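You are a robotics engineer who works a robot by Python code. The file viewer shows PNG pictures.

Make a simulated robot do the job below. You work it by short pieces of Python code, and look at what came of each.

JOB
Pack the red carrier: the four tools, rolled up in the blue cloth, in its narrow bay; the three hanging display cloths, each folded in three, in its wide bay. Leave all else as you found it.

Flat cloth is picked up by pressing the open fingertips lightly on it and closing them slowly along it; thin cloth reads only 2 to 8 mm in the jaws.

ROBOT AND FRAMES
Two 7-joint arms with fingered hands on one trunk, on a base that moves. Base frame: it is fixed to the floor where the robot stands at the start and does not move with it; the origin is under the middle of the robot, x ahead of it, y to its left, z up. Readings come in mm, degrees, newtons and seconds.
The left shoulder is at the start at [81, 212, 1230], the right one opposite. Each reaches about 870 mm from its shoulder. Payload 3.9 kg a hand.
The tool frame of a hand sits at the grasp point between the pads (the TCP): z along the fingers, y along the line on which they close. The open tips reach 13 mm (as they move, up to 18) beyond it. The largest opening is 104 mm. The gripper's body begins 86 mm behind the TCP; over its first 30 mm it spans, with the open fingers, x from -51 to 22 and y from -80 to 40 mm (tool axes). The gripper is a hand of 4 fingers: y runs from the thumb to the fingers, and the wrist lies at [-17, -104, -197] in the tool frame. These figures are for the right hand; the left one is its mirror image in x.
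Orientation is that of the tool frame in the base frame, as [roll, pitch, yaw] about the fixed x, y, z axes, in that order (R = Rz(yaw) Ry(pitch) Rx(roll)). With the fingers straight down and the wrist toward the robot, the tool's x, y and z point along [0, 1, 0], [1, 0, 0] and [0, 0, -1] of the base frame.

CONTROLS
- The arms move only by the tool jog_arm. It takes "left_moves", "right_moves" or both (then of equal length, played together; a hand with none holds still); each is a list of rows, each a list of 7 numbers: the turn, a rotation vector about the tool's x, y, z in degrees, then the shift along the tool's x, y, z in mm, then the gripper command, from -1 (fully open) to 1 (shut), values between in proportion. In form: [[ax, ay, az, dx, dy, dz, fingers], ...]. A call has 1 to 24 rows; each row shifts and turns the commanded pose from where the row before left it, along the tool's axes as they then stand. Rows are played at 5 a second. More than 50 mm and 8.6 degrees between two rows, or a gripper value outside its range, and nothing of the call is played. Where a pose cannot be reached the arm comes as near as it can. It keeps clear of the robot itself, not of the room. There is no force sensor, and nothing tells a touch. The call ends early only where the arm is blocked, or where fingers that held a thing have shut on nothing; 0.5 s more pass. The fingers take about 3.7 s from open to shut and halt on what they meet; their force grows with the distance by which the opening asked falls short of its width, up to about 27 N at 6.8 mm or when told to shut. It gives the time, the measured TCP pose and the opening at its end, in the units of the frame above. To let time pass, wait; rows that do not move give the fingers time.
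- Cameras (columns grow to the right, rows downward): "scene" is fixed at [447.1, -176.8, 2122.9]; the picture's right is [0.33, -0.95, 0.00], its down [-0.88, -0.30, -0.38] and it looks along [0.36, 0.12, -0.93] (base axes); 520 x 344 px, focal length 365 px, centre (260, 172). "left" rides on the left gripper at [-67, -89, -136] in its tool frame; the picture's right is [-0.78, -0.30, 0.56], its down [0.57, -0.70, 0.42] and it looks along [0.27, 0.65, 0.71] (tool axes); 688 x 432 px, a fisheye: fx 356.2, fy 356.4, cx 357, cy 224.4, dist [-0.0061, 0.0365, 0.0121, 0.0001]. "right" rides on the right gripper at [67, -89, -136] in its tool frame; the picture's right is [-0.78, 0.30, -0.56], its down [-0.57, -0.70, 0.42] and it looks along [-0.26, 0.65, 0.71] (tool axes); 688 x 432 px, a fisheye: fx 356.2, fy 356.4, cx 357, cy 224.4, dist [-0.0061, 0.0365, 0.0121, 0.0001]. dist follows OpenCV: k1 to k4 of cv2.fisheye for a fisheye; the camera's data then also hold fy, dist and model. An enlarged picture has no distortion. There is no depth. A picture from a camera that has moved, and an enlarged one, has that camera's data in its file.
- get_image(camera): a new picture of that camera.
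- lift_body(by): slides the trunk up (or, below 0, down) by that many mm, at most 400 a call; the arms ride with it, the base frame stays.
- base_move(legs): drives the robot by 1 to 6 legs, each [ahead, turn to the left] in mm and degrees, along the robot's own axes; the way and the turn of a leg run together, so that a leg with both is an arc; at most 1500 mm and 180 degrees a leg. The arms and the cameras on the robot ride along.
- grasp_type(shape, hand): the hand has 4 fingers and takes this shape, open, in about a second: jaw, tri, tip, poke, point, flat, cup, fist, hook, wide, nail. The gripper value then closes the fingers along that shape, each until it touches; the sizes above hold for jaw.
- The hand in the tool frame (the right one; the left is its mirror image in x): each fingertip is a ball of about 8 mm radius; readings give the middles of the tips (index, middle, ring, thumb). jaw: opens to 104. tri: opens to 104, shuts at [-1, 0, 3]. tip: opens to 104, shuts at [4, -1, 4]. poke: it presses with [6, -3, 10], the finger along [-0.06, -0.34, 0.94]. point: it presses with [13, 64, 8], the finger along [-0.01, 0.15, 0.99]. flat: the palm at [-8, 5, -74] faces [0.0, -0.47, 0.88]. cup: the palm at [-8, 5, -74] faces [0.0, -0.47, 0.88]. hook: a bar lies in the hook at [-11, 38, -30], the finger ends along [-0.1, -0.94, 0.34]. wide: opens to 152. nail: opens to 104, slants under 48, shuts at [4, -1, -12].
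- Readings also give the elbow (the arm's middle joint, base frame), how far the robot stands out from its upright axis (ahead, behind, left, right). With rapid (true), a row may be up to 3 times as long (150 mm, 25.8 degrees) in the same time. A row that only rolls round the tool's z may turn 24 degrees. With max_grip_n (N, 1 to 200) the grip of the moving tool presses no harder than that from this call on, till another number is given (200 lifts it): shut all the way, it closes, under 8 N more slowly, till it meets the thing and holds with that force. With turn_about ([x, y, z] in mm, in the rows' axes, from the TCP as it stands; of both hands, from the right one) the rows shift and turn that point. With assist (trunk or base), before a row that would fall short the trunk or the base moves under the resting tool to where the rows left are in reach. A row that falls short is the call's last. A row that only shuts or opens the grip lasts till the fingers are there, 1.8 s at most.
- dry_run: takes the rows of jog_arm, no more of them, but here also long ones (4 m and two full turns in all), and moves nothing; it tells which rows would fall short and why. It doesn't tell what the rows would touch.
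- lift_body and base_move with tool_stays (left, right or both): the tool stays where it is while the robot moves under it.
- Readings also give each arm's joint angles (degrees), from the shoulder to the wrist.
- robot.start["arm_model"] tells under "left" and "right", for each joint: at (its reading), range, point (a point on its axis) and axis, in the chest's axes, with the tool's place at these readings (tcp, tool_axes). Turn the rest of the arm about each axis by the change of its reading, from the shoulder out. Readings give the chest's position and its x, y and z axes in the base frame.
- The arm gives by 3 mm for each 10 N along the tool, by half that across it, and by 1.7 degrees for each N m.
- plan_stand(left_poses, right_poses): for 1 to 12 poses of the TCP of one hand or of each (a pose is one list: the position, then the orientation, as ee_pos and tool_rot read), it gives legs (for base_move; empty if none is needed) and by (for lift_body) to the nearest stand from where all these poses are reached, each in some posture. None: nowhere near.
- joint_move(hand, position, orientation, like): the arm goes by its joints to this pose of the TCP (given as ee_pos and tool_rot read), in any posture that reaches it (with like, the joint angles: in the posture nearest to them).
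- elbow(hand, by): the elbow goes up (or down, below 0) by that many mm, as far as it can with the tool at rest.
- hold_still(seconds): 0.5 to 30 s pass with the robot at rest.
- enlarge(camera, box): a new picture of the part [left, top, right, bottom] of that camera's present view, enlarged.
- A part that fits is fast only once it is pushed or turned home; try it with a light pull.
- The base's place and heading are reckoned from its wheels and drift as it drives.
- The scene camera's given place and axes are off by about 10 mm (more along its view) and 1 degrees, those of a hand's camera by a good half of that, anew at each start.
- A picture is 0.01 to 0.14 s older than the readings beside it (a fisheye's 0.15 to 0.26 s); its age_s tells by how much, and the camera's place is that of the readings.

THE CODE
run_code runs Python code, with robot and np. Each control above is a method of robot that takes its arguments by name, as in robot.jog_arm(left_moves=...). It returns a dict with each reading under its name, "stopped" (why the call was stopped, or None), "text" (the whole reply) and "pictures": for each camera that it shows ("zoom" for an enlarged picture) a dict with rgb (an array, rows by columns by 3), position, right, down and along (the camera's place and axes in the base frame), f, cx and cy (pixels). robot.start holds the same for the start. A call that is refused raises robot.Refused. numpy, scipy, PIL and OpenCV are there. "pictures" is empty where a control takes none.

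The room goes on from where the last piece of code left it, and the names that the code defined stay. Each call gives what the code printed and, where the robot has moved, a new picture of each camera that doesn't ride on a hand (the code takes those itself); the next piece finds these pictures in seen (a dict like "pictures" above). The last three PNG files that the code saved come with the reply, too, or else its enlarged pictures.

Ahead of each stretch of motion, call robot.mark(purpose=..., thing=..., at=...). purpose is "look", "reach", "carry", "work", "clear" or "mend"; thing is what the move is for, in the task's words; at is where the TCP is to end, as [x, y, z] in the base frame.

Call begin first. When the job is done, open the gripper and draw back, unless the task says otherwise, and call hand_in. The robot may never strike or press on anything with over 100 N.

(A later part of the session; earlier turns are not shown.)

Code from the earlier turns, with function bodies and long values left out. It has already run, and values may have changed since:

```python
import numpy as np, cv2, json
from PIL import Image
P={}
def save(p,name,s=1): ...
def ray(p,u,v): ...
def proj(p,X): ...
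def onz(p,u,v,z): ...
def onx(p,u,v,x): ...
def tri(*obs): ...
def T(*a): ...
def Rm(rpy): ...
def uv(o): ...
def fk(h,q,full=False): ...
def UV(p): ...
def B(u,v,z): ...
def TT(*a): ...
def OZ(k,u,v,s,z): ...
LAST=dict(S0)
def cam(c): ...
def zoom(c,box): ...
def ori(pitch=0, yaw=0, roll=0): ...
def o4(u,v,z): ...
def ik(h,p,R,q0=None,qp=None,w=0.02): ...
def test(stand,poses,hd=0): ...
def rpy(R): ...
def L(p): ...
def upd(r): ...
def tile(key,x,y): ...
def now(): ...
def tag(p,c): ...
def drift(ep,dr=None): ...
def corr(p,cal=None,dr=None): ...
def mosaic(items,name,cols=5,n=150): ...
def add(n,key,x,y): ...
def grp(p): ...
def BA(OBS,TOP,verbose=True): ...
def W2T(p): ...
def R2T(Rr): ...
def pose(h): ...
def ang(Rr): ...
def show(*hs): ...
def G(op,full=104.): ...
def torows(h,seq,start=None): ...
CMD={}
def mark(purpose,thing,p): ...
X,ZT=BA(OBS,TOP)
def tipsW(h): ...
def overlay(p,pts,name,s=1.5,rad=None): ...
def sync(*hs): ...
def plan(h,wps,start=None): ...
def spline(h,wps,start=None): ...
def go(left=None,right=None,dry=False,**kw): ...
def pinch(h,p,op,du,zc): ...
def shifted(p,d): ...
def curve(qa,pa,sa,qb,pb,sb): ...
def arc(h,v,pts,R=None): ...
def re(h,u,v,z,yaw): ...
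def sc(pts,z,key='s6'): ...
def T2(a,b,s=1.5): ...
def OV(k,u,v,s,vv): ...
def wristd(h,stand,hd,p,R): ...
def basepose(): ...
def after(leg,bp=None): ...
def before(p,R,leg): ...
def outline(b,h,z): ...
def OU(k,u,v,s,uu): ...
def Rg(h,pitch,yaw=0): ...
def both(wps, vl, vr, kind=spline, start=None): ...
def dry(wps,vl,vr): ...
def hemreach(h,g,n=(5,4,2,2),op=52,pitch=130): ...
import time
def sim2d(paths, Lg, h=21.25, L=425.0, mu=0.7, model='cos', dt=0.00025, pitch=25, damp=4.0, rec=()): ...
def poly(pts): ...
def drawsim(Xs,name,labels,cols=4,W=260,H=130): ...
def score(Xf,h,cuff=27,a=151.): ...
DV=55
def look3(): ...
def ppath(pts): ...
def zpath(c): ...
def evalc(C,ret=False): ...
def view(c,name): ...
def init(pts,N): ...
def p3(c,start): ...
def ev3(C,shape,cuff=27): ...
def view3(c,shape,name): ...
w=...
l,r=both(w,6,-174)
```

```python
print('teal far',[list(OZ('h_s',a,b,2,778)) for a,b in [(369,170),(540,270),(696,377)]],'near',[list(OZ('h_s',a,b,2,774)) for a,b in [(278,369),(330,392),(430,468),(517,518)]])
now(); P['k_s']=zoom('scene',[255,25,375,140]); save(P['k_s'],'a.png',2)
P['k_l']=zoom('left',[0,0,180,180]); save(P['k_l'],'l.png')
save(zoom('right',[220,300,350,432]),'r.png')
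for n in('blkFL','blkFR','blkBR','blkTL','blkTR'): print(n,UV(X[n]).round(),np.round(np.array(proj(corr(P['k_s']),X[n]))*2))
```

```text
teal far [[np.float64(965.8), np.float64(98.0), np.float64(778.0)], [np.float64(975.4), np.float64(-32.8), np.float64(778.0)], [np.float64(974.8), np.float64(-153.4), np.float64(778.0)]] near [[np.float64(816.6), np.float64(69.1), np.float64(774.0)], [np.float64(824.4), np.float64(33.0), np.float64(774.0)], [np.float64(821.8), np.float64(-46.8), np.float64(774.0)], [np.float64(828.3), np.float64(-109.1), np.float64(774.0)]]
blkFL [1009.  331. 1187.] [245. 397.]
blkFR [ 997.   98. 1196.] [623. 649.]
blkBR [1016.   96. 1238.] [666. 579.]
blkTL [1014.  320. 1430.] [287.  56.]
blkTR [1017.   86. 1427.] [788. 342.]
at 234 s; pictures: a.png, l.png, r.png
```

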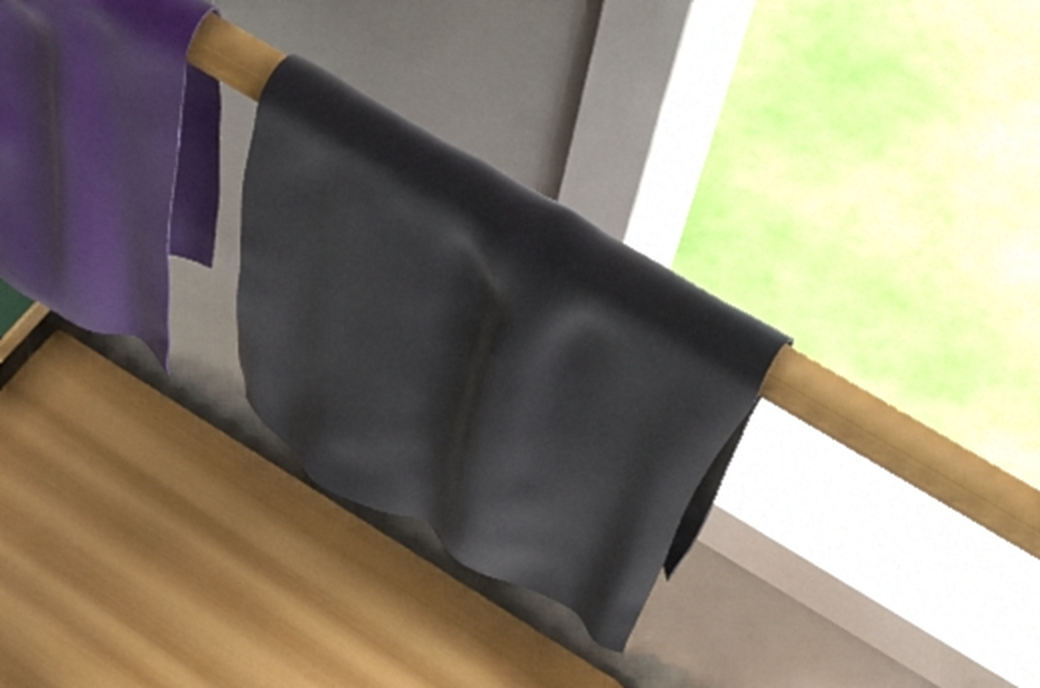

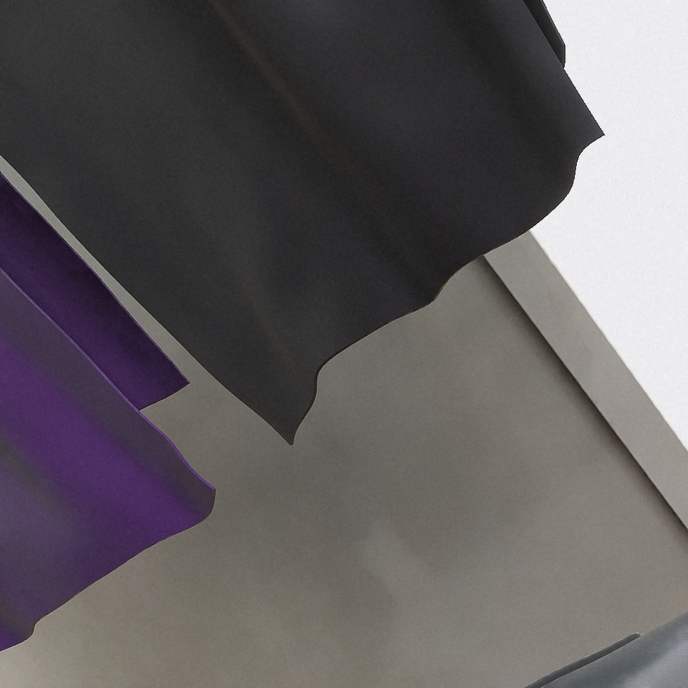

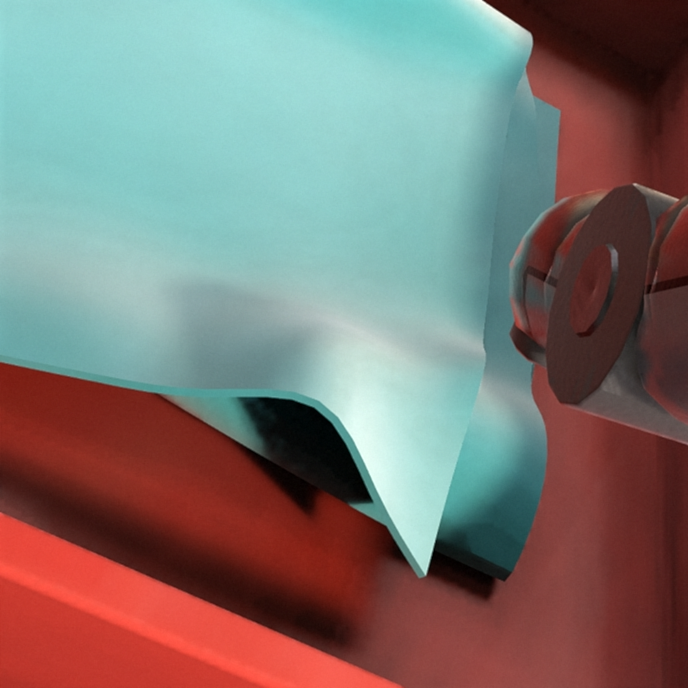

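```python
print(TT(('k_s',245,397,2),('k_l',292,444,1)),TT(('k_s',623,650,2),('k_l',604,134,1)))
for k,s,pts in (('k_s',2,[(245,397),(275,436),(300,462),(330,497),(420,518),(460,560),(570,606),(600,644),(623,650)]),('k_l',1,[(292,444),(315,400),(320,370),(436,299),(455,272),(570,192),(580,155),(604,134)])):
    print(k,[tuple(OZ(k,a,b,s,1187+9*i/(len(pts)-1))[:2].round().astype(int).tolist()) for i,(a,b) in enumerate(pts)])
DEL={'left':-4,'right':10}
gl,gr=(1004,303,1210),(1001,123,1218)
def hemreach(h,g,n=(7,6,2,2),op=52,pitch=130):
    g=np.array(g,float); p0=CMD[h][0]; a=g+[-38,0,-56]; m=(p0+a)/2+[-12,0,0]; m[1]=p0[1]+0.62*(a[1]-p0[1])
    return spline(h,[(m,Rg(h,(ang(CMD[h][1])[0]+pitch)/2+2),G(op),n[0]),(a,Rg(h,pitch-4),None,n[1]),(g+[-6,0,-24],Rg(h,pitch),None,n[2]),(g,None,None,n[3])])
ll,rr=hemreach('left',gl),hemreach('right',gr)
go(ll,rr,dry=True)
st={'left':ll[-1][:2],'right':rr[-1][:2]}
def seq(vl,vr,dv,pu):
    return pu+[(790,dv*.45,1490,60,None,6),(880,dv*.9,1335,38,None,6),(950,dv,1245,24,None,5),(996,dv,1205,20,None,3),(824,dv,1049,22,None,8),(1003,dv,927,25,None,7),(865,dv,815,26,None,6)]
for pu in ([(900,0,1255,124,None,4),(790,0,1395,110,None,5),(722,0,1570,92,None,5),(692,0,1655,80,None,4)],[(900,0,1255,124,None,4),(800,0,1395,115,None,5),(750,0,1580,100,None,5),(730,0,1690,90,None,4)]):
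    l2,r2=both(seq(303,123,-244,pu),303,123,start=st); go(ll+l2,rr+r2,dry=True)
```

```text
(array([1014.7,  330.5, 1181.5]), [4.0, 4.0]) (array([1000.4,   95.3, 1190.5]), [3.8, 3.8])
k_s [(1009, 331), (999, 305), (993, 286), (985, 262), (1001, 219), (993, 189), (1003, 132), (993, 109), (996, 98)]
k_l [(1026, 335), (1014, 298), (1004, 276), (1016, 212), (1012, 193), (1020, 125), (1009, 108), (1010, 93)]
left 17 rows; max step 34.1 7.4
right 17 rows; max step 34.6 7.3
every row is in reach
left fingertips at the last pose, as now bent (base frame): [[1029.0, -24.0, 1237.0], [1036.0, -5.0, 1238.0], [1041.0, 16.0, 1236.0], [1073.0, -28.0, 1183.0]]
right fingertips at the last pose, as now bent (base frame): [[976.0, -175.0, 1245.0], [972.0, -195.0, 1248.0], [965.0, -216.0, 1247.0], [1015.0, -199.0, 1193.0]]
left 76 rows; max step 48.2 7.4
right 76 rows; max step 48.2 7.3
left hand would fall short: row 9, 10, 11, 12, 13, 14 (row 9: joint 4 at its end (1 is at the shoulder); short by 43.0 mm and 4.0 degrees; another posture of the arm reaches the last pose; with assist the robot looks for a place from which the rows are in reach)
left fingertips at the last pose, as now bent (base frame): [[870.0, -229.0, 827.0], [877.0, -209.0, 825.0], [882.0, -188.0, 828.0], [813.0, -200.0, 798.0]]
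right fingertips at the last pose, as now bent (base frame): [[819.0, -380.0, 827.0], [815.0, -400.0, 825.0], [808.0, -421.0, 825.0], [758.0, -371.0, 797.0]]
left 76 rows; max step 51.8 7.4
right 76 rows; max step 51.8 7.3
left hand would fall short: row 10, 11 (row 10: joint 4 at its end (1 is at the shoulder); short by 110.0 mm and 8.0 degrees; another posture of the arm reaches the last pose; with assist the robot looks for a place from which the rows are in reach)
left fingertips at the last pose, as now bent (base frame): [[870.0, -229.0, 827.0], [877.0, -209.0, 825.0], [882.0, -189.0, 828.0], [813.0, -200.0, 798.0]]
right fingertips at the last pose, as now bent (base frame): [[819.0, -380.0, 828.0], [815.0, -401.0, 825.0], [808.0, -421.0, 825.0], [758.0, -371.0, 797.0]]
at 234 s; pictures: scene
```

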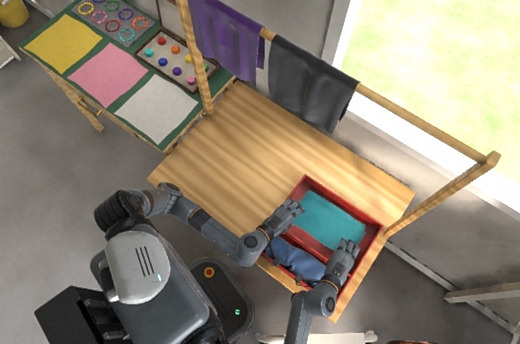

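```python
DEL={'left':-5,'right':8}
gl,gr=(1005,303,1206),(1005,124,1216)
ll,rr=hemreach('left',gl),hemreach('right',gr); st={'left':ll[-1][:2],'right':rr[-1][:2]}
def seq(dv,pu,c0):
    return pu+c0+[(950,dv,1250,24,None,5),(996,dv,1205,20,None,3),(824,dv,1049,22,None,8),(1003,dv,927,25,None,7),(865,dv,815,26,None,6)]
def dry2(l,r):
    n=len(l); idx=np.unique(np.round(np.linspace(0,n-1,24)).astype(int))
    t=robot.dry_run(left_moves=torows('left',[l[i] for i in idx]),right_moves=torows('right',[r[i] for i in idx]))['text']
    print([(k+1,l[i][0].round().astype(int).tolist()) for k,i in enumerate(idx)] if 'short' in t else '', '\n'.join(x for x in t.split('\n') if 'fingertips' not in x))
for pu,c0 in (([(915,0,1290,124,None,4),(875,-15,1470,106,None,5),(810,-45,1650,88,None,5),(755,-70,1715,76,None,3)],[(810,-170,1530,56,None,6),(890,-230,1345,36,None,6)]),
           ([(905,0,1270,126,None,4),(845,-40,1440,112,None,5),(775,-90,1610,92,None,5),(730,-125,1670,80,None,3)],[(800,-200,1500,58,None,6),(890,-238,1335,36,None,6)])):
    l2,r2=both(seq(-243,pu,c0),303,124,start=st); dry2(ll+l2,rr+r2)
```

```text
every row is in reach
 every row is in reach
at 234 s; pictures: scene
```

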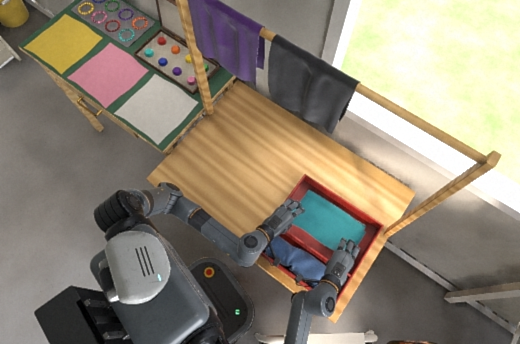

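```python
mark('reach','the black display cloth',gr)
go(ll,rr)
now(); save(P['left_now'],'l.png',1.5); save(P['right_now'],'r.png',1.5); save(zoom('scene',[230,25,380,165]),'a.png',1.5)
```

```text
left off [ 0.6  0.4 -1. ] left uvz [1005.6  303.4 1205. ] pitch,yaw,roll [129.7  -4.    2.8] open 51.1 tips [[-10.6, 33.7, 4.0], [11.1, 33.5, 3.8], [32.1, 34.3, 0.0], [0.2, -35.0, 2.1]] q [  44.   58.  -58.   76. -101.  -94.  145.] t 238.9
right off [ 0.6 -0.9 -0.7] right uvz [1005.6  123.1 1215.3] pitch,yaw,roll [129.7   6.   -4.9] open 51.1 tips [[9.6, 33.0, 4.1], [-10.3, 34.3, 4.2], [-31.7, 33.8, 0.3], [-0.6, -35.2, 3.0]] q [ 51.   0. -39.  55.  34.  74. -24.] t 238.9
at 239 s; pictures: scene, l.png, r.png, a.png
```

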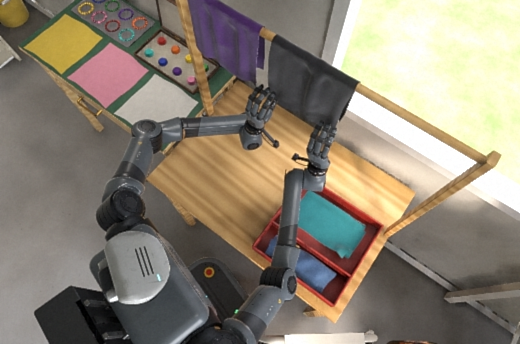

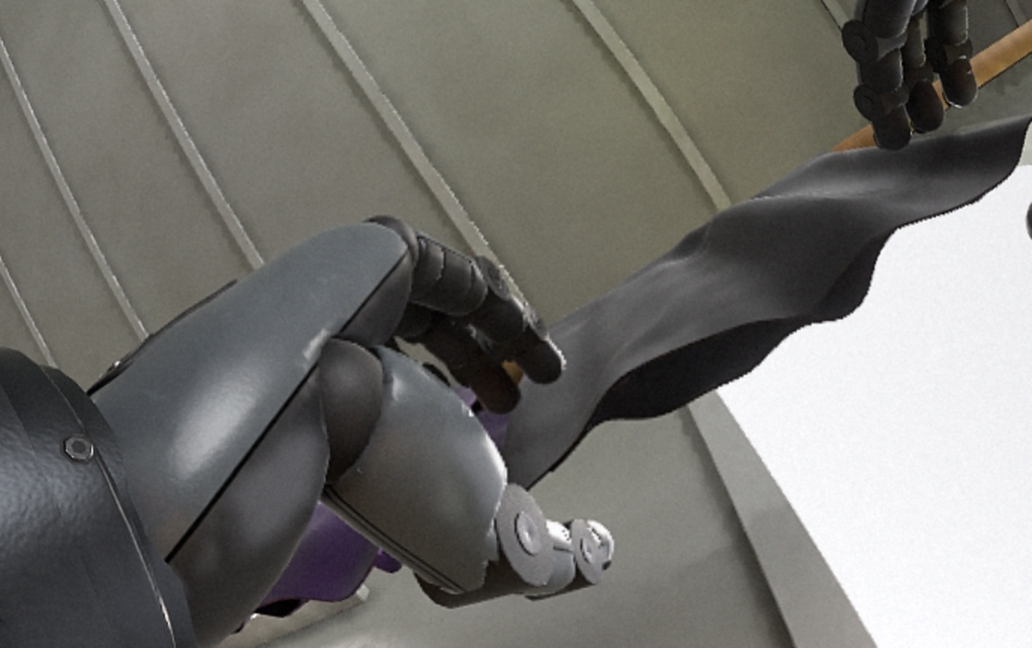

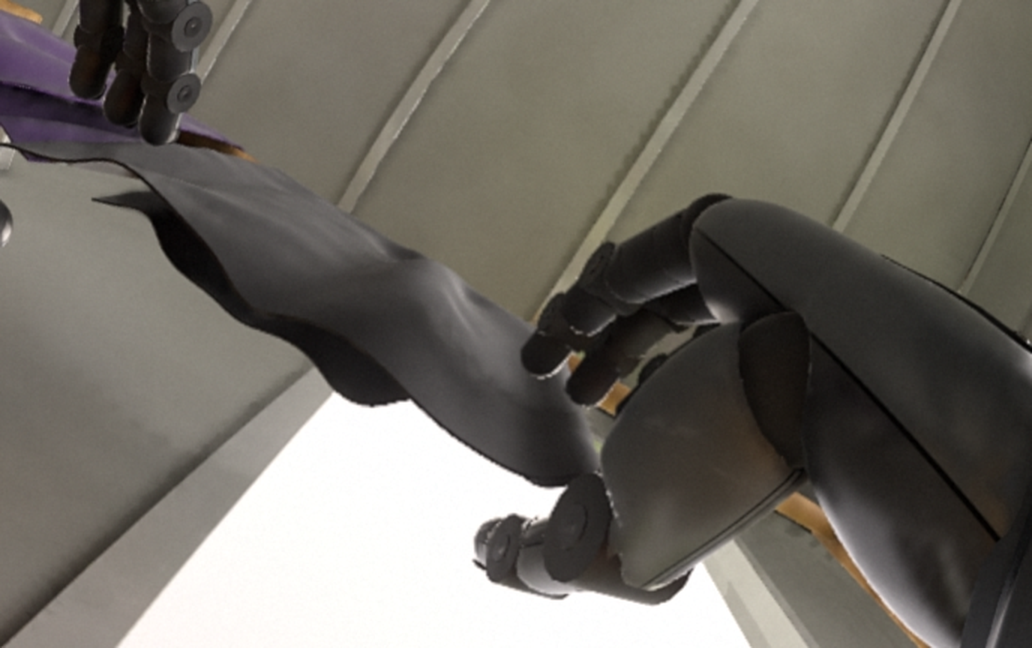

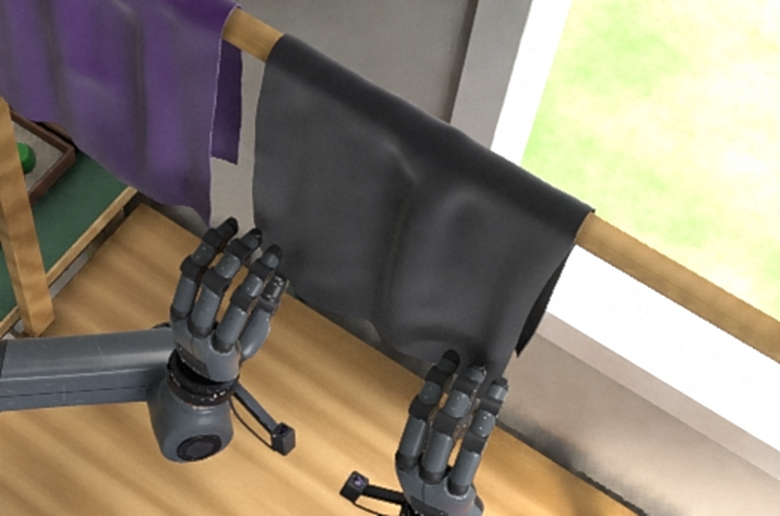

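```python
print('L',[list(OZ('left_now',a,b,1.5,1183)) for a,b in [(531,485),(560,460),(590,420)]]); print('R',[list(OZ('right_now',a,b,1.5,1194)) for a,b in [(560,486),(530,483),(490,460)]])
P['teal_s']=zoom('scene',[285,170,395,280])
go(plan('left',[(None,None,1,1)]),plan('right',[(None,None,1,1)]),max_grip_n=20)
time.sleep(0.4)
now(); save(P['left_now'],'l.png',1.5); save(P['right_now'],'r.png',1.5); save(P['teal_s'],'a.png',2)
```

```text
L [[np.float64(1007.7), np.float64(305.2), np.float64(1183.0)], [np.float64(1005.1), np.float64(293.3), np.float64(1183.0)], [np.float64(999.1), np.float64(279.4), np.float64(1183.0)]]
R [[np.float64(1011.0), np.float64(116.9), np.float64(1194.0)], [np.float64(1014.4), np.float64(124.9), np.float64(1194.0)], [np.float64(1013.8), np.float64(138.4), np.float64(1194.0)]]
left off [ 0.5  0.6 -1. ] left uvz [1005.5  303.6 1205. ] pitch,yaw,roll [129.7  -4.    2.8] open 0.0 tips [[-7.1, 3.3, 4.2], [11.2, 0.6, 5.2], [29.2, -0.4, -0.1], [0.8, -10.9, 2.6]] q [  44.   58.  -58.   76. -101.  -94.  145.] t 241.9
right off [ 0.5 -0.7 -0.6] right uvz [1005.5  123.3 1215.4] pitch,yaw,roll [129.7   6.   -4.9] open 0.0 tips [[6.8, 2.3, 4.2], [-10.8, 2.6, 3.7], [-28.6, 0.2, 1.0], [-0.5, -9.0, 3.1]] q [ 51.   0. -39.  55.  34.  74. -24.] t 241.9
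at 242 s; pictures: scene, l.png, r.png, a.png
```

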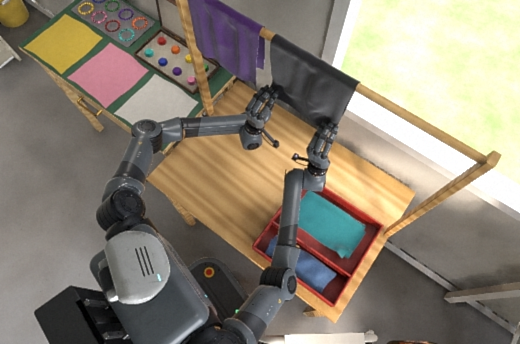

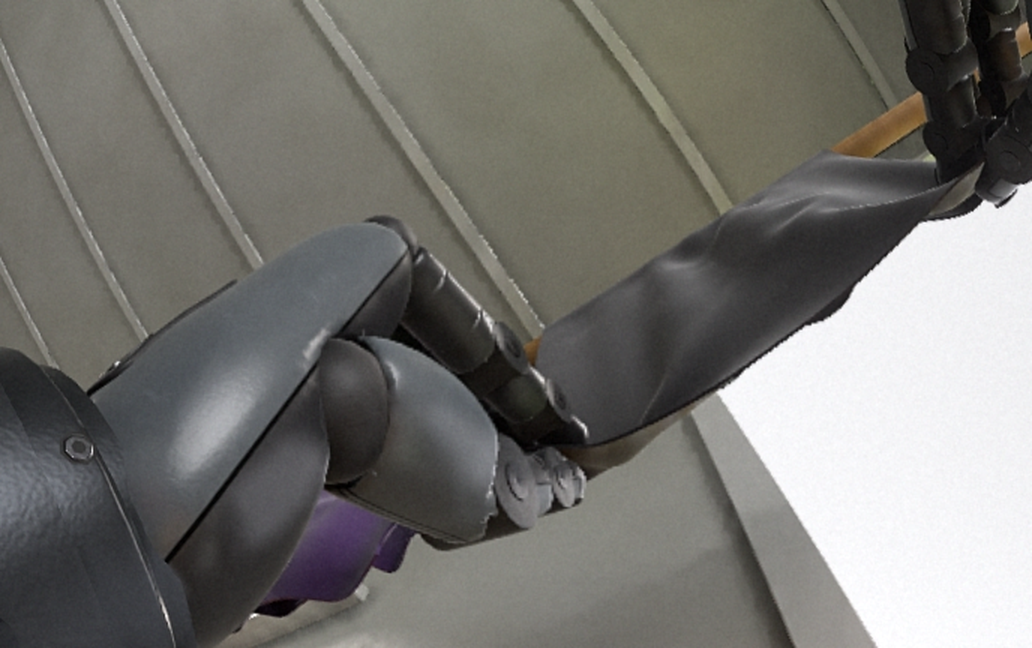

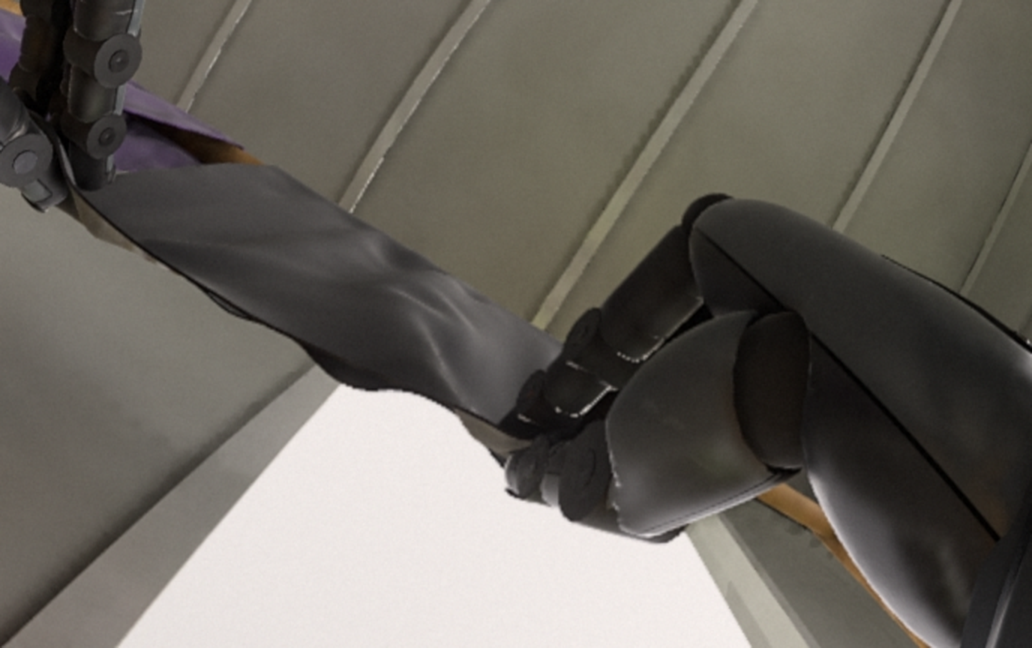

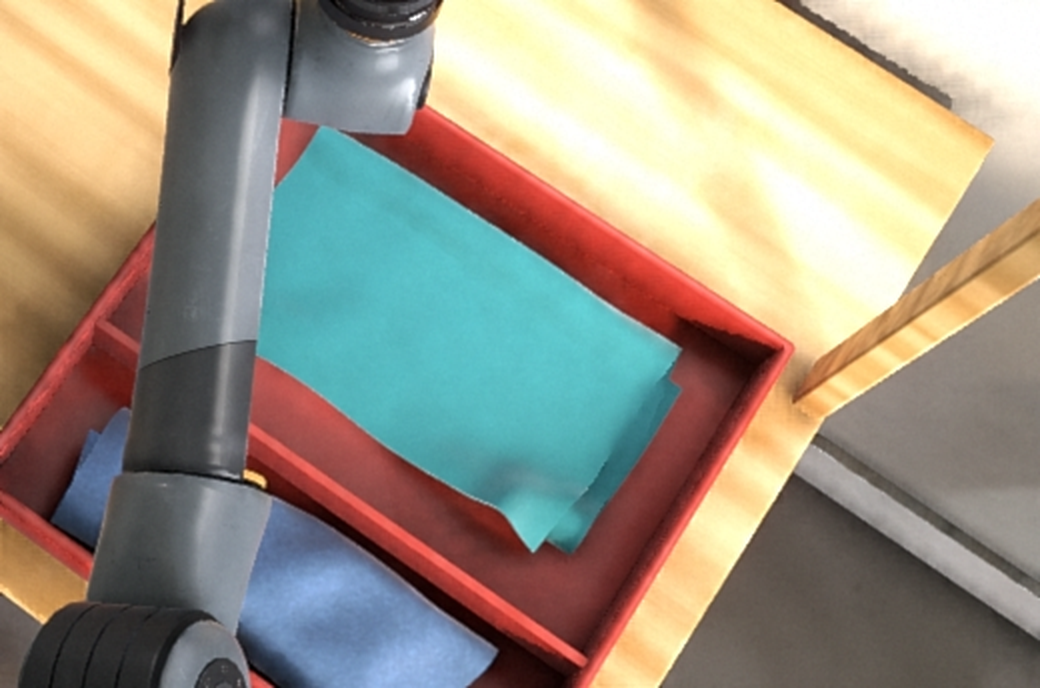

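```python
def bright(p,name,g=0.55):
    a=(255*(p['rgb']/255.)**g).astype(np.uint8); Image.fromarray(a).save(name)
P['x_l']=zoom('left',[578,50,688,170]); P['x_r']=zoom('right',[0,50,110,170]); bright(P['x_l'],'l.png'); bright(P['x_r'],'r.png')
pu=[(912,0,1282,125,None,4),(865,-20,1460,108,None,5),(798,-55,1638,89,None,5),(742,-80,1700,77,None,3)]
c0=[(805,-175,1520,56,None,6),(890,-232,1340,36,None,6)]
l2,r2=both(seq(-243,pu,c0),303,124); dry2(l2,r2)
l,r=both(pu,303,124); go(l,r,dry=True)
```

```text
[(1, [976, 303, 1220]), (2, [929, 303, 1259]), (3, [891, 298, 1345]), (4, [875, 288, 1423]), (5, [841, 271, 1536]), (6, [813, 256, 1609]), (7, [753, 232, 1690]), (8, [745, 210, 1691]), (9, [778, 158, 1593]), (10, [805, 128, 1520]), (11, [847, 93, 1424]), (12, [876, 76, 1365]), (13, [914, 65, 1300]), (14, [937, 61, 1266]), (15, [987, 60, 1220]), (16, [989, 60, 1188]), (17, [910, 60, 1129]), (18, [851, 60, 1088]), (19, [834, 60, 1031]), (20, [894, 60, 996]), (21, [993, 60, 945]), (22, [999, 60, 909]), (23, [941, 60, 853]), (24, [865, 60, 815])] left hand would fall short: row 12, 13, 14, 15, 16, 17, 18, 19, 20, 21 (row 12: the arm would meet the other arm; short by 27.0 mm and 3.0 degrees; another posture of the arm reaches the last pose; with assist the robot looks for a place from which the rows are in reach)
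right hand would fall short: row 5, 6, 7, 8, 9, 10, 11, 12, 13, 14, 15, 16, 17, 18, 19, 20, 21 (row 5: joint 5 at its end (1 is at the shoulder); short by 21.0 mm and 2.0 degrees; another posture of the arm reaches the last pose; with assist the robot looks for a place from which the rows are in reach)
left 17 rows; max step 41.3 4.0
right 17 rows; max step 41.3 4.0
right hand would fall short: row 11, 12, 13, 14, 15, 16, 17 (row 11: joint 5 at its end (1 is at the shoulder); short by 12.0 mm and 3.0 degrees; another posture of the arm reaches the last pose; with assist the robot looks for a place from which the rows are in reach)
left fingertips at the last pose, as now bent (base frame): [[780.0, -23.0, 1702.0], [787.0, -6.0, 1700.0], [789.0, 12.0, 1699.0], [779.0, -14.0, 1689.0]]
right fingertips at the last pose, as now bent (base frame): [[726.0, -179.0, 1701.0], [723.0, -196.0, 1701.0], [716.0, -213.0, 1698.0], [722.0, -185.0, 1690.0]]
at 242 s; pictures: scene, l.png, r.png
```

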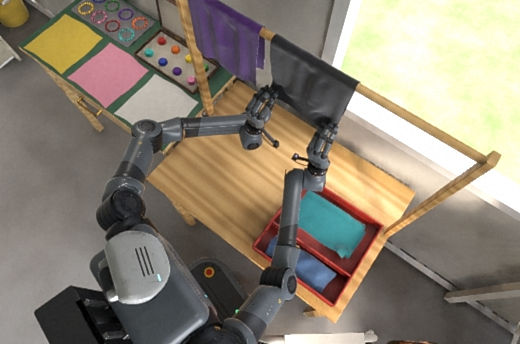

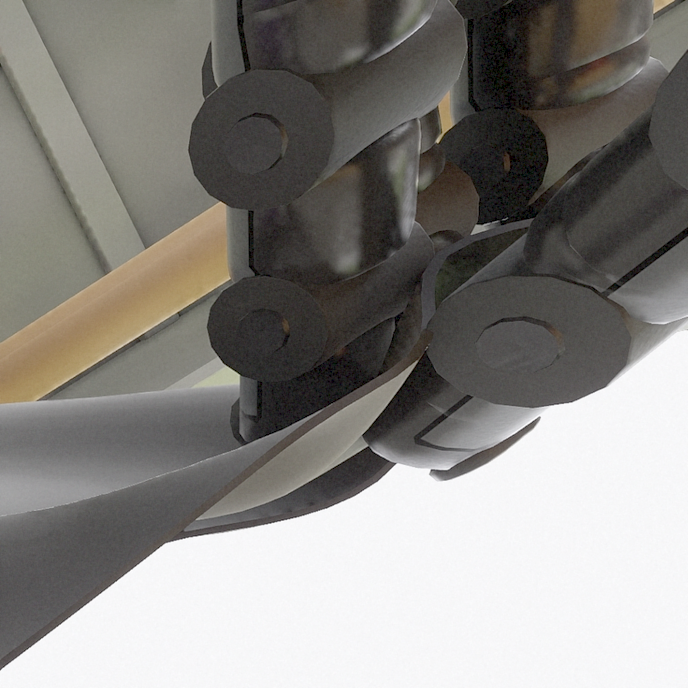

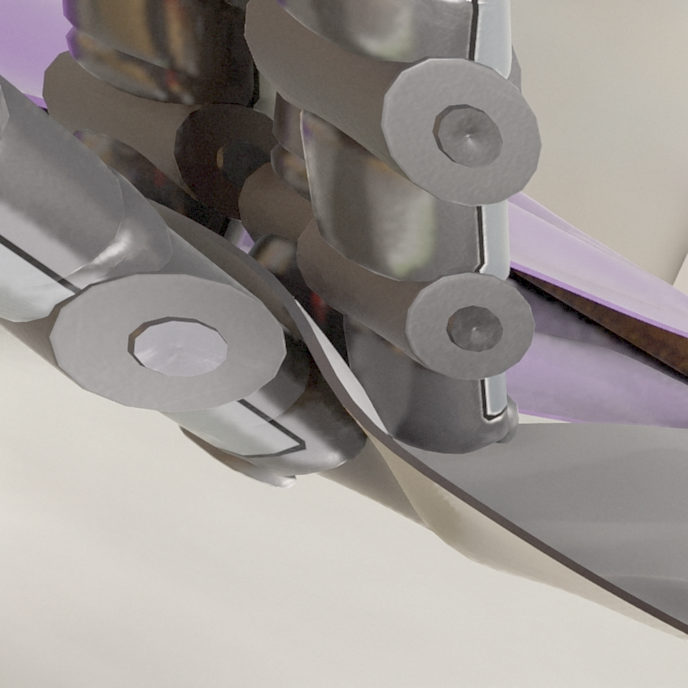

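```python
def pair(wps,half,kind=spline,start=None):
    # wps: (u,v centre,z,pitch,yaw,grip,n)
    o=[]
    for h,s in(('left',1),('right',-1)):
        o.append(kind(h,[(np.array(w[:3],float)+s*half*np.array([-np.sin(np.radians(w[4])),np.cos(np.radians(w[4])),0]),Rg(h,w[3],w[4]),w[5],w[6]) for w in wps],start and start[h]))
    return o
def drytxt(l,r):
    t=robot.dry_run(left_moves=torows('left',l),right_moves=torows('right',r))['text']
    import re
    return ' | '.join(re.sub(r'; (another|with assist|a shift|the trunk).*','',x.replace(' (1 is at the shoulder)','')) for x in t.split('\n') if 'fingertips' not in x)
tail=[(805,20,1520,56,0,None,1),(890,-20,1340,36,0,None,1),(996,-30,1205,20,0,None,1),(824,-30,1049,22,0,None,1),(1003,-30,927,25,0,None,1),(865,-30,815,26,0,None,1)]
cands={
 'A':[(912,213,1282,125,0,None,4),(865,193,1460,108,0,None,5),(798,158,1638,89,0,None,5),(742,133,1700,77,0,None,3)],
 'B right early':[(905,180,1270,125,0,None,4),(830,110,1430,108,0,None,5),(770,70,1590,89,0,None,5),(735,55,1645,77,0,None,3)],
 'C yaw+15':[(905,205,1275,125,8,None,4),(850,175,1450,108,15,None,5),(790,140,1630,89,12,None,5),(742,120,1690,77,5,None,3)],
 'D pitch early':[(915,205,1275,108,0,None,4),(880,175,1450,85,0,None,5),(810,140,1630,72,0,None,5),(745,120,1690,68,0,None,3)],
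 'E pitch late':[(905,205,1275,130,0,None,4),(840,175,1450,128,0,None,5),(780,130,1620,108,0,None,5),(740,100,1680,90,0,None,3)],
 'F right+yaw':[(900,185,1270,125,6,None,4),(825,125,1430,108,12,None,5),(770,85,1595,89,10,None,5),(735,65,1650,77,4,None,3)],
}
for k,w in cands.items():
    l,r=pair(w,89.5); l2,r2=pair(tail,89.5,plan,{'left':l[-1][:2],'right':r[-1][:2]}); print(k,':',drytxt(l+l2,r+r2))
```

```text
A : left hand would fall short: row 19, 20, 21, 22, 23 (row 19: the arm would meet the other arm; short by 67.0 mm and 7.0 degrees | right hand would fall short: row 11, 12, 13, 14, 15, 16, 17, 18, 19, 20, 21, 22 (row 11: joint 5 at its end; short by 21.0 mm and 2.0 degrees
B right early : every row is in reach
C yaw+15 : every row is in reach
D pitch early : left hand would fall short: row 20, 21, 22 (row 20: the arm would meet the other arm; short by 140.0 mm and 13.0 degrees | right hand would fall short: row 8, 9, 10, 11, 12, 13, 14, 15, 16, 17, 18, 19, 20, 21, 22 (row 8: joint 5 at its end; short by 9.0 mm and 1.0 degrees
E pitch late : left hand would fall short: row 19, 20, 21, 22 (row 19: the arm would meet the other arm; short by 132.0 mm and 13.0 degrees | right hand would fall short: row 14, 15, 16, 17, 18, 19, 20, 21, 22 (row 14: joint 5 at its end; short by 29.0 mm and 4.0 degrees
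F right+yaw : every row is in reach
at 242 s; pictures: scene
```

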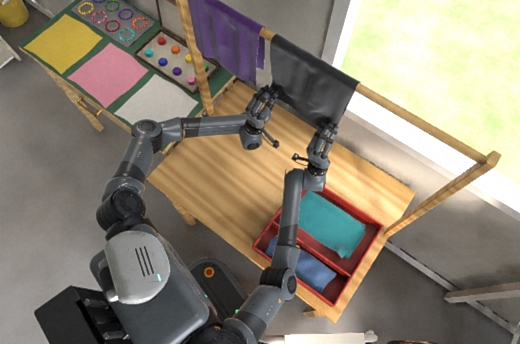

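```python
w=[(903,195,1272,125,7,None,4),(838,150,1440,108,14,None,5),(778,112,1615,89,11,None,5),(728,90,1680,77,4,None,3)]
l,r=pair(w,89.5); l2,r2=pair(tail,89.5,plan,{'left':l[-1][:2],'right':r[-1][:2]}); t=drytxt(l+l2,r+r2); print(t)
print([round(float(np.linalg.norm(a[0]-b[0])),1) for a,b in zip(l,r)])
if t=='every row is in reach':
    mark('carry','the black display cloth',r[-1][0]); go(l,r)
    now(); save(P['left_now'],'l.png',1.5); save(P['right_now'],'r.png',1.5)
```

```text
every row is in reach
[179.0, 178.9, 178.9, 179.0, 179.0, 179.0, 178.9, 178.9, 179.0, 179.1, 179.2, 179.1, 179.1, 179.0, 178.8, 178.7, 179.0]
left off [-0.3  0.7  0.3] left uvz [ 721.5  180.  1680.3] pitch,yaw,roll [77.2 -0.7 -1.1] open 0.0 tips [[-7.1, 3.3, 4.2], [11.5, 2.8, 4.4], [29.2, -0.4, -0.1], [1.1, -9.8, 2.2]] q [ 115.   25.  -25.   99.   -9. -108.   33.] t 246.8
right off [-1.7  0.9  0.3] right uvz [7.3260e+02 1.6000e+00 1.6803e+03] pitch,yaw,roll [77.2 11.7  1.5] open 0.0 tips [[6.8, 2.3, 4.2], [-10.8, 2.6, 3.7], [-28.6, 0.2, 1.0], [-1.7, -8.3, 1.2]] q [ 96.  30.   3. 109.  28. -84.  29.] t 246.8
at 247 s; pictures: scene, l.png, r.png
```

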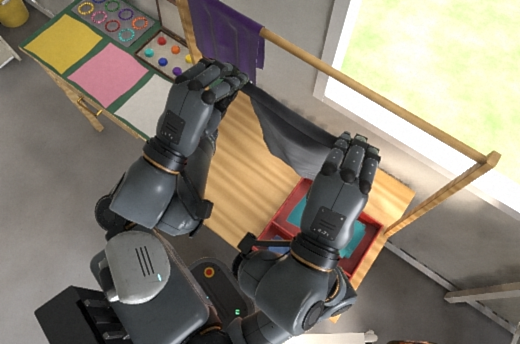

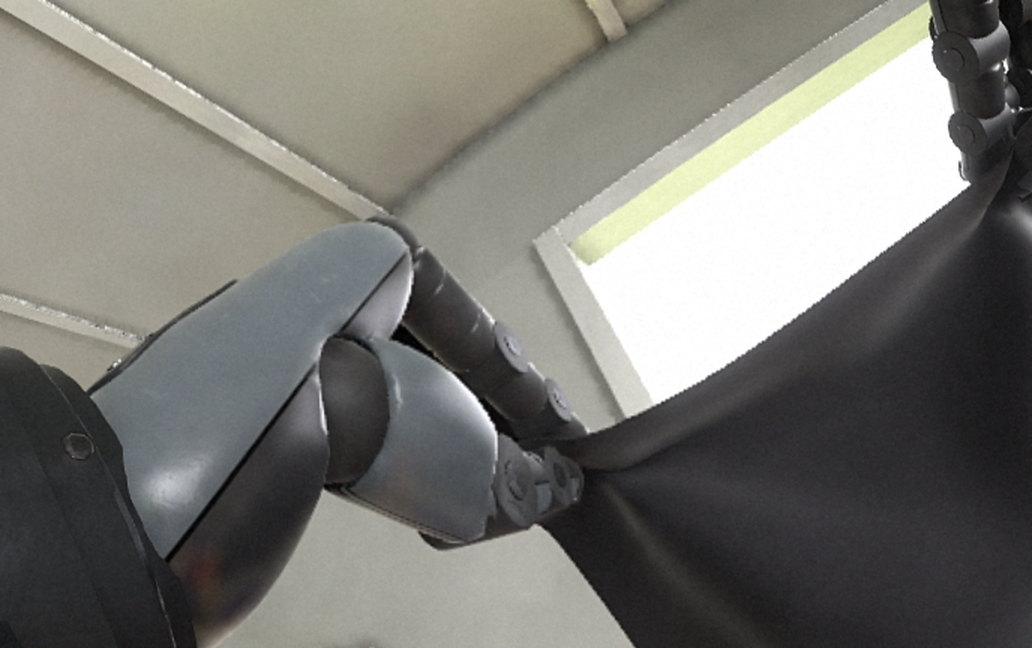

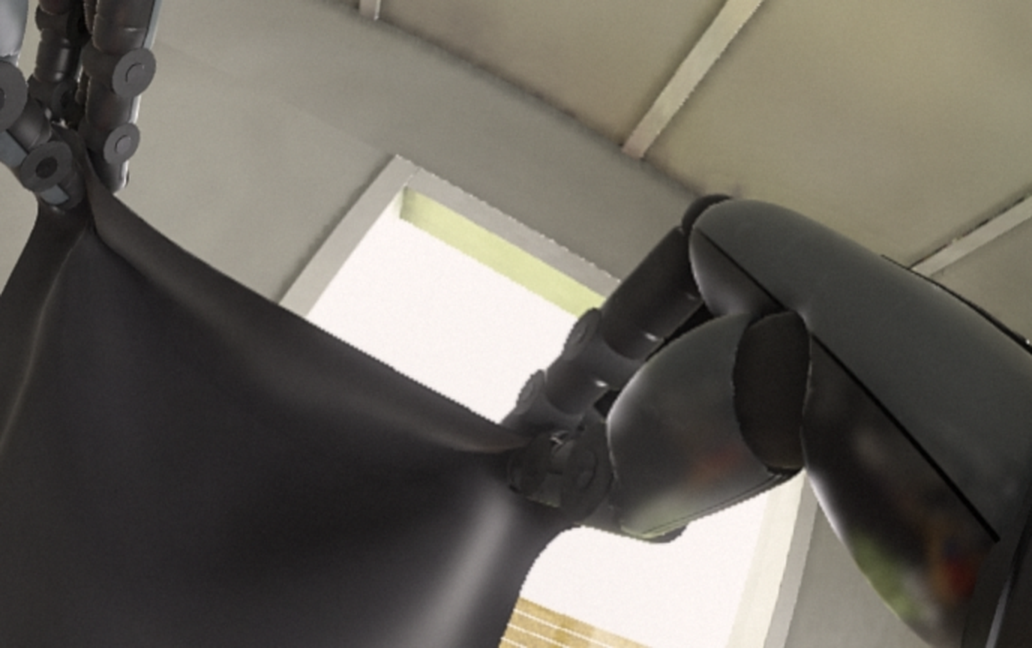

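```python
w=[(800,20,1510,57,0,None,6),(890,-22,1340,37,0,None,6),(952,-31,1255,24,0,None,5),(966,-31,1234,20,0,None,3)]
l,r=pair(w,91); l2,r2=pair(tail[2:],91,plan,{'left':l[-1][:2],'right':r[-1][:2]}); t=drytxt(l+l2,r+r2); print(t)
def lookhem():
    now(); P['h_s']=zoom('scene',[300,165,390,235]); P['h_r']=zoom('right',[0,292,140,432]); P['h_l']=zoom('left',[548,292,688,432])
    save(P['h_s'],'a.png',1.5); save(P['h_r'],'r.png'); save(P['h_l'],'l.png')
if t=='every row is in reach':
    mark('carry','the black display cloth',r[-1][0]); go(l,r); time.sleep(0.8); lookhem()
```

```text
every row is in reach
left off [ 0.5  0.5 -0.6] left uvz [ 966.5   60.5 1233.4] pitch,yaw,roll [20.1 -1.5 -4.8] open 0.0 tips [[-7.1, 3.3, 4.2], [11.5, 2.8, 4.4], [29.2, -0.4, -0.1], [2.5, -10.4, 2.4]] q [  70.    9.  -28.   91.    0. -107.   54.] t 256.0
right off [-0.5 -0.7  0.2] right uvz [ 965.5 -122.7 1234.2] pitch,yaw,roll [20.7  2.4  7.3] open 0.0 tips [[7.0, 3.1, 4.0], [-11.1, 4.7, 4.8], [-28.6, 0.2, 1.0], [-2.0, -6.7, 2.3]] q [ 59.  26.  -2.  95.  36. -90.  16.] t 256.0
at 256 s; pictures: scene, a.png, r.png, l.png
```

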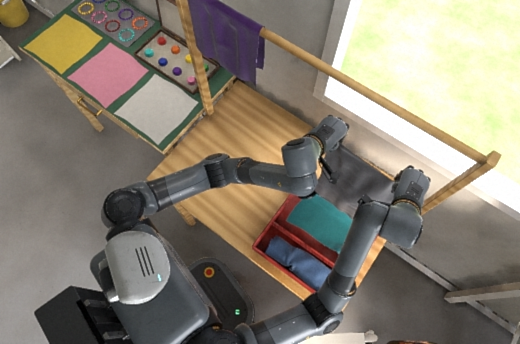

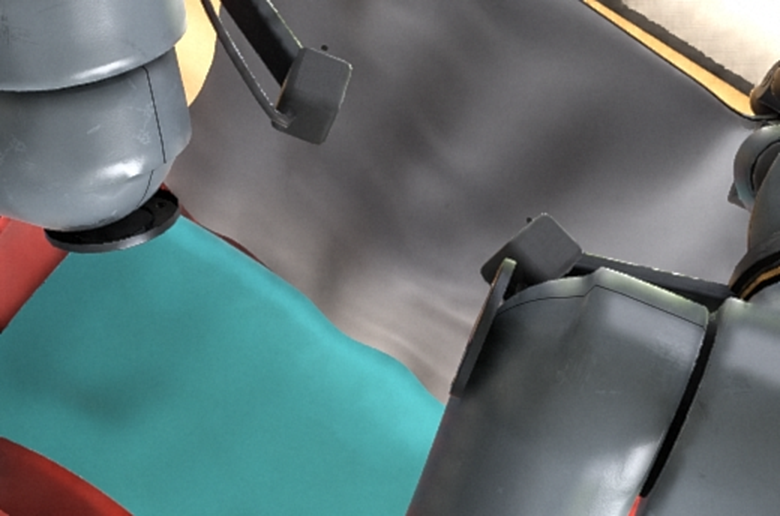

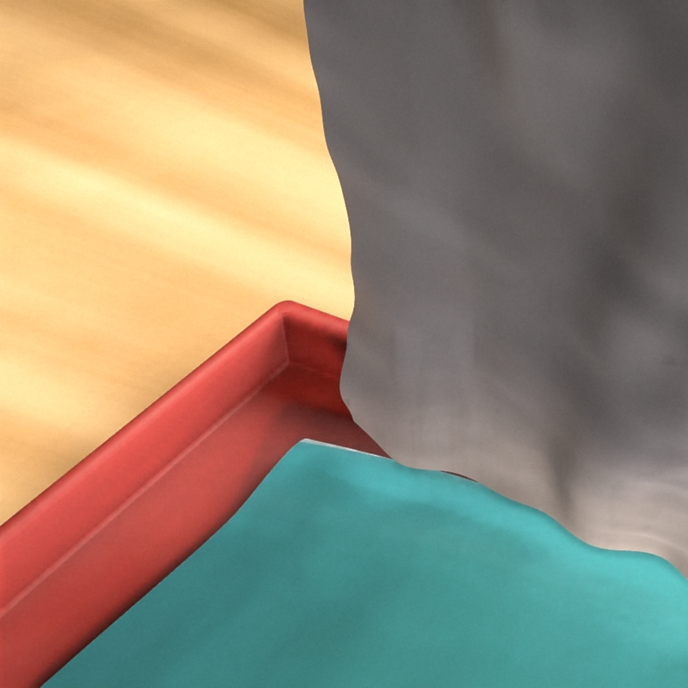

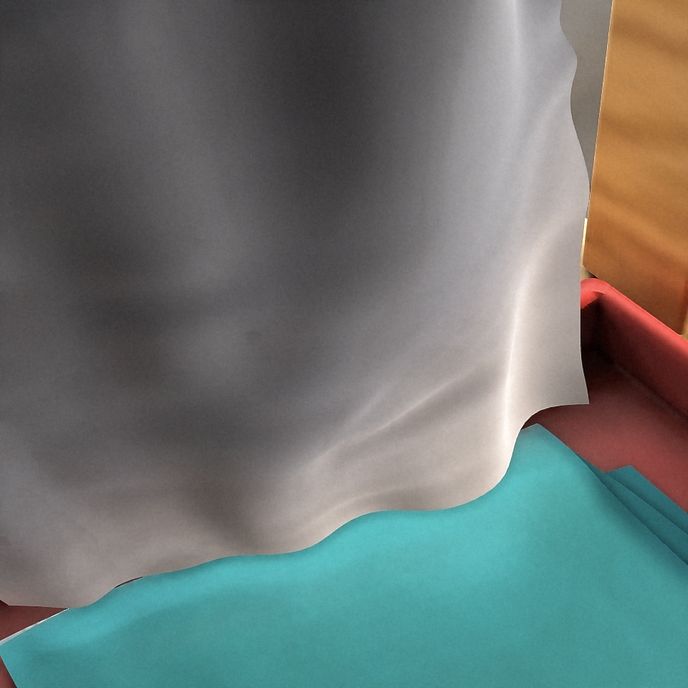

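```python
print(TT(('h_s',400,362,1.5),('h_r',668,559,1),('h_l',372,511,1)),TT(('h_s',340,328,1.5),('h_r',590,546,1),('h_l',295,550,1)))
print(TT(('h_s',400,362,1.5),('h_r',668,559,1)),TT(('h_s',340,328,1.5),('h_r',590,546,1)),TT(('h_r',668,559,1),('h_l',372,511,1)))
for z in (795,810): print(z,'R',[list(OZ('h_r',a,b,1,z)[:2]) for a,b in [(342,395),(400,465),(590,546),(668,559)]],'\n   L',[list(OZ('h_l',a,b,1,z)[:2]) for a,b in [(0,603),(295,550),(372,511),(490,493),(530,415),(588,404)]])
print('teal far corners',OZ('h_r',303,439,1,778),OZ('h_l',538,424,1,778),'carrier',OZ('h_r',287,301,1,814),OZ('h_l',593,280,1,814))
save(P['left_now'],'l.png',1.5); save(P['right_now'],'r.png',1.5)
```

```text
(array([948.5, -73.3, 841.9]), [3.8, 3.7, 2.4]) (array([945.8, -40.9, 839. ]), [4.0, 2.9, 2.7])
(array([963.8, -73.2, 793.2]), [1.8, 1.8]) (array([958. , -38.6, 800. ]), [1.5, 1.5]) (array([948.5, -74.7, 845.5]), [2.4, 2.4])
795 R [[np.float64(978.9), np.float64(96.4)], [np.float64(963.2), np.float64(53.9)], [np.float64(958.4), np.float64(-39.5)], [np.float64(962.9), np.float64(-74.9)]] 
   L [[np.float64(969.4), np.float64(76.2)], [np.float64(953.9), np.float64(-47.6)], [np.float64(957.3), np.float64(-82.6)], [np.float64(951.0), np.float64(-122.6)], [np.float64(968.4), np.float64(-156.6)], [np.float64(965.7), np.float64(-175.5)]]
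810 R [[np.float64(974.9), np.float64(91.6)], [np.float64(959.7), np.float64(50.3)], [np.float64(955.0), np.float64(-40.5)], [np.float64(959.4), np.float64(-74.9)]] 
   L [[np.float64(965.8), np.float64(74.3)], [np.float64(950.6), np.float64(-46.1)], [np.float64(953.9), np.float64(-80.1)], [np.float64(947.8), np.float64(-119.0)], [np.float64(964.8), np.float64(-152.1)], [np.float64(962.1), np.float64(-170.5)]]
teal far corners [964.8  99.3 778. ] [ 969.1 -161.1  778. ] carrier [998.  140.8 814. ] [ 995.6 -210.   814. ]
at 256 s; pictures: l.png, r.png
```

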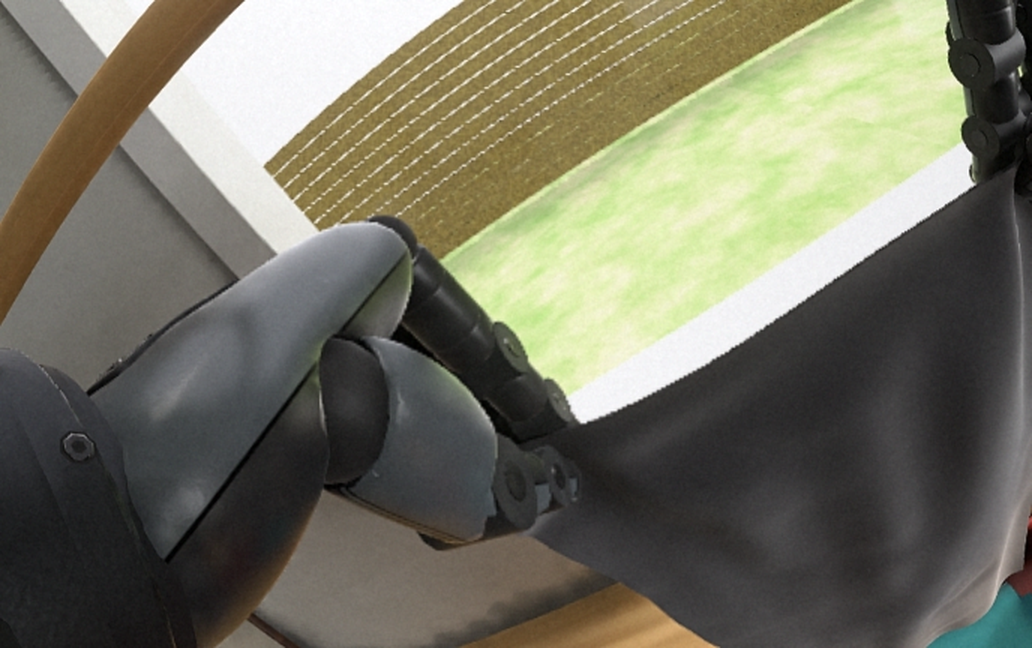

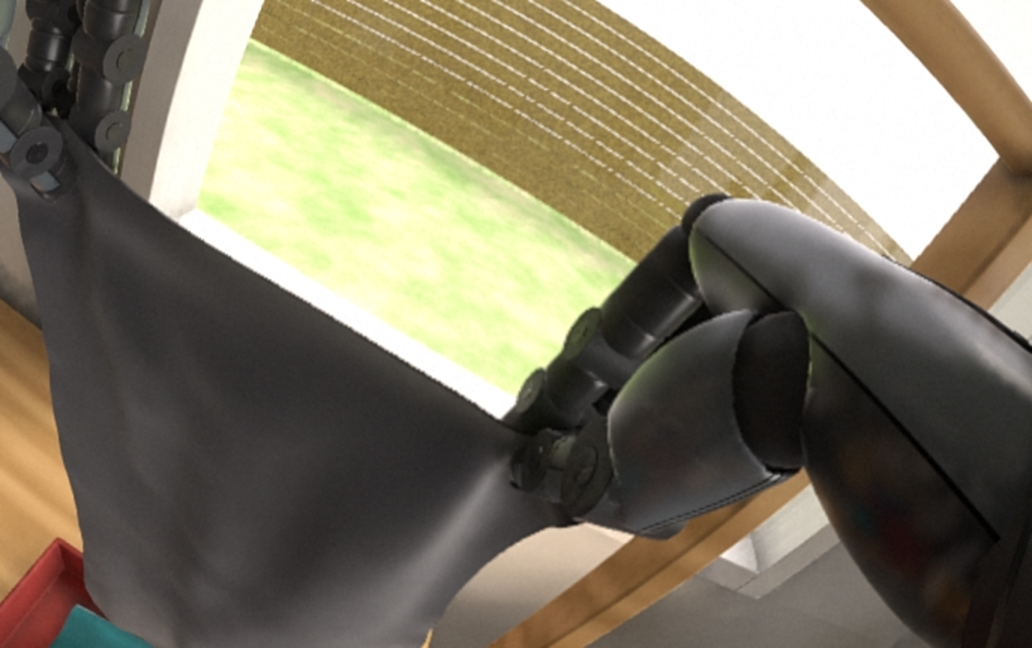

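```python
VC=-31
w=[(990,VC,1218,20,0,None,3),(994,VC,1208,20,0,None,2),(976,VC,1199,20,0,None,3),(948,VC,1190,20,0,None,3),(905,VC,1146,20,0,None,4),(824,VC,1050,21,0,None,8)]
w2=[(918,VC,1011,22,0,None,6),(999,VC,932,24,0,None,7)]
l,r=pair(w+w2,91); go(l,r,dry=True)
mark('work','the black display cloth',r[-1][0])
go(l[:23],r[:23]); go(l[23:],r[23:])
now(); P['h_s']=zoom('scene',[270,160,400,260]); save(P['h_s'],'a.png',1.7); save(P['left_now'],'l.png',1.5); save(P['right_now'],'r.png',1.5)
```

```text
left 36 rows; max step 21.5 0.3
right 36 rows; max step 21.5 0.3
every row is in reach
left fingertips at the last pose, as now bent (base frame): [[971.0, -259.0, 931.0], [977.0, -242.0, 928.0], [979.0, -223.0, 930.0], [963.0, -246.0, 925.0]]
right fingertips at the last pose, as now bent (base frame): [[918.0, -416.0, 930.0], [915.0, -434.0, 928.0], [905.0, -450.0, 927.0], [907.0, -423.0, 927.0]]
left off [-0.9  0.1  0.6] left uvz [ 823.1   60.1 1050.6] pitch,yaw,roll [20.6 -1.6 -4.8] open 0.0 tips [[-7.1, 3.3, 4.2], [11.5, 2.8, 4.4], [29.2, -0.4, -0.1], [2.5, -10.4, 2.4]] q [  43.   13.  -55.  118.  -14. -112.   74.] t 261.4
right off [ 0.1 -0.8  0.4] right uvz [ 824.1 -122.8 1050.4] pitch,yaw,roll [21.1  2.8  7.5] open 0.0 tips [[7.0, 3.1, 4.0], [-11.1, 4.7, 4.8], [-28.6, 0.2, 1.0], [-2.0, -6.7, 2.3]] q [ 14.  21.   1. 132.  31. -83.  11.] t 261.4
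left off [-1.1 -0.6  0.6] left uvz [997.9  59.4 932.6] pitch,yaw,roll [23.8 -2.  -4.9] open 0.0 tips [[-7.1, 3.3, 4.2], [11.5, 2.8, 4.4], [29.2, -0.4, -0.1], [2.5, -10.4, 2.4]] q [ 43.  19. -53.  86. -12. -76.  81.] t 264.6
right off [ 0.5 -1.5  0.6] right uvz [ 999.5 -123.5  932.6] pitch,yaw,roll [24.4  3.2  7. ] open 0.0 tips [[7.0, 3.1, 4.0], [-11.1, 4.7, 4.8], [-28.6, 0.2, 1.0], [-2.0, -6.7, 2.3]] q [ 29.  15.  -8.  88.  26. -52.   3.] t 264.6
at 265 s; pictures: scene, a.png, l.png, r.png
```

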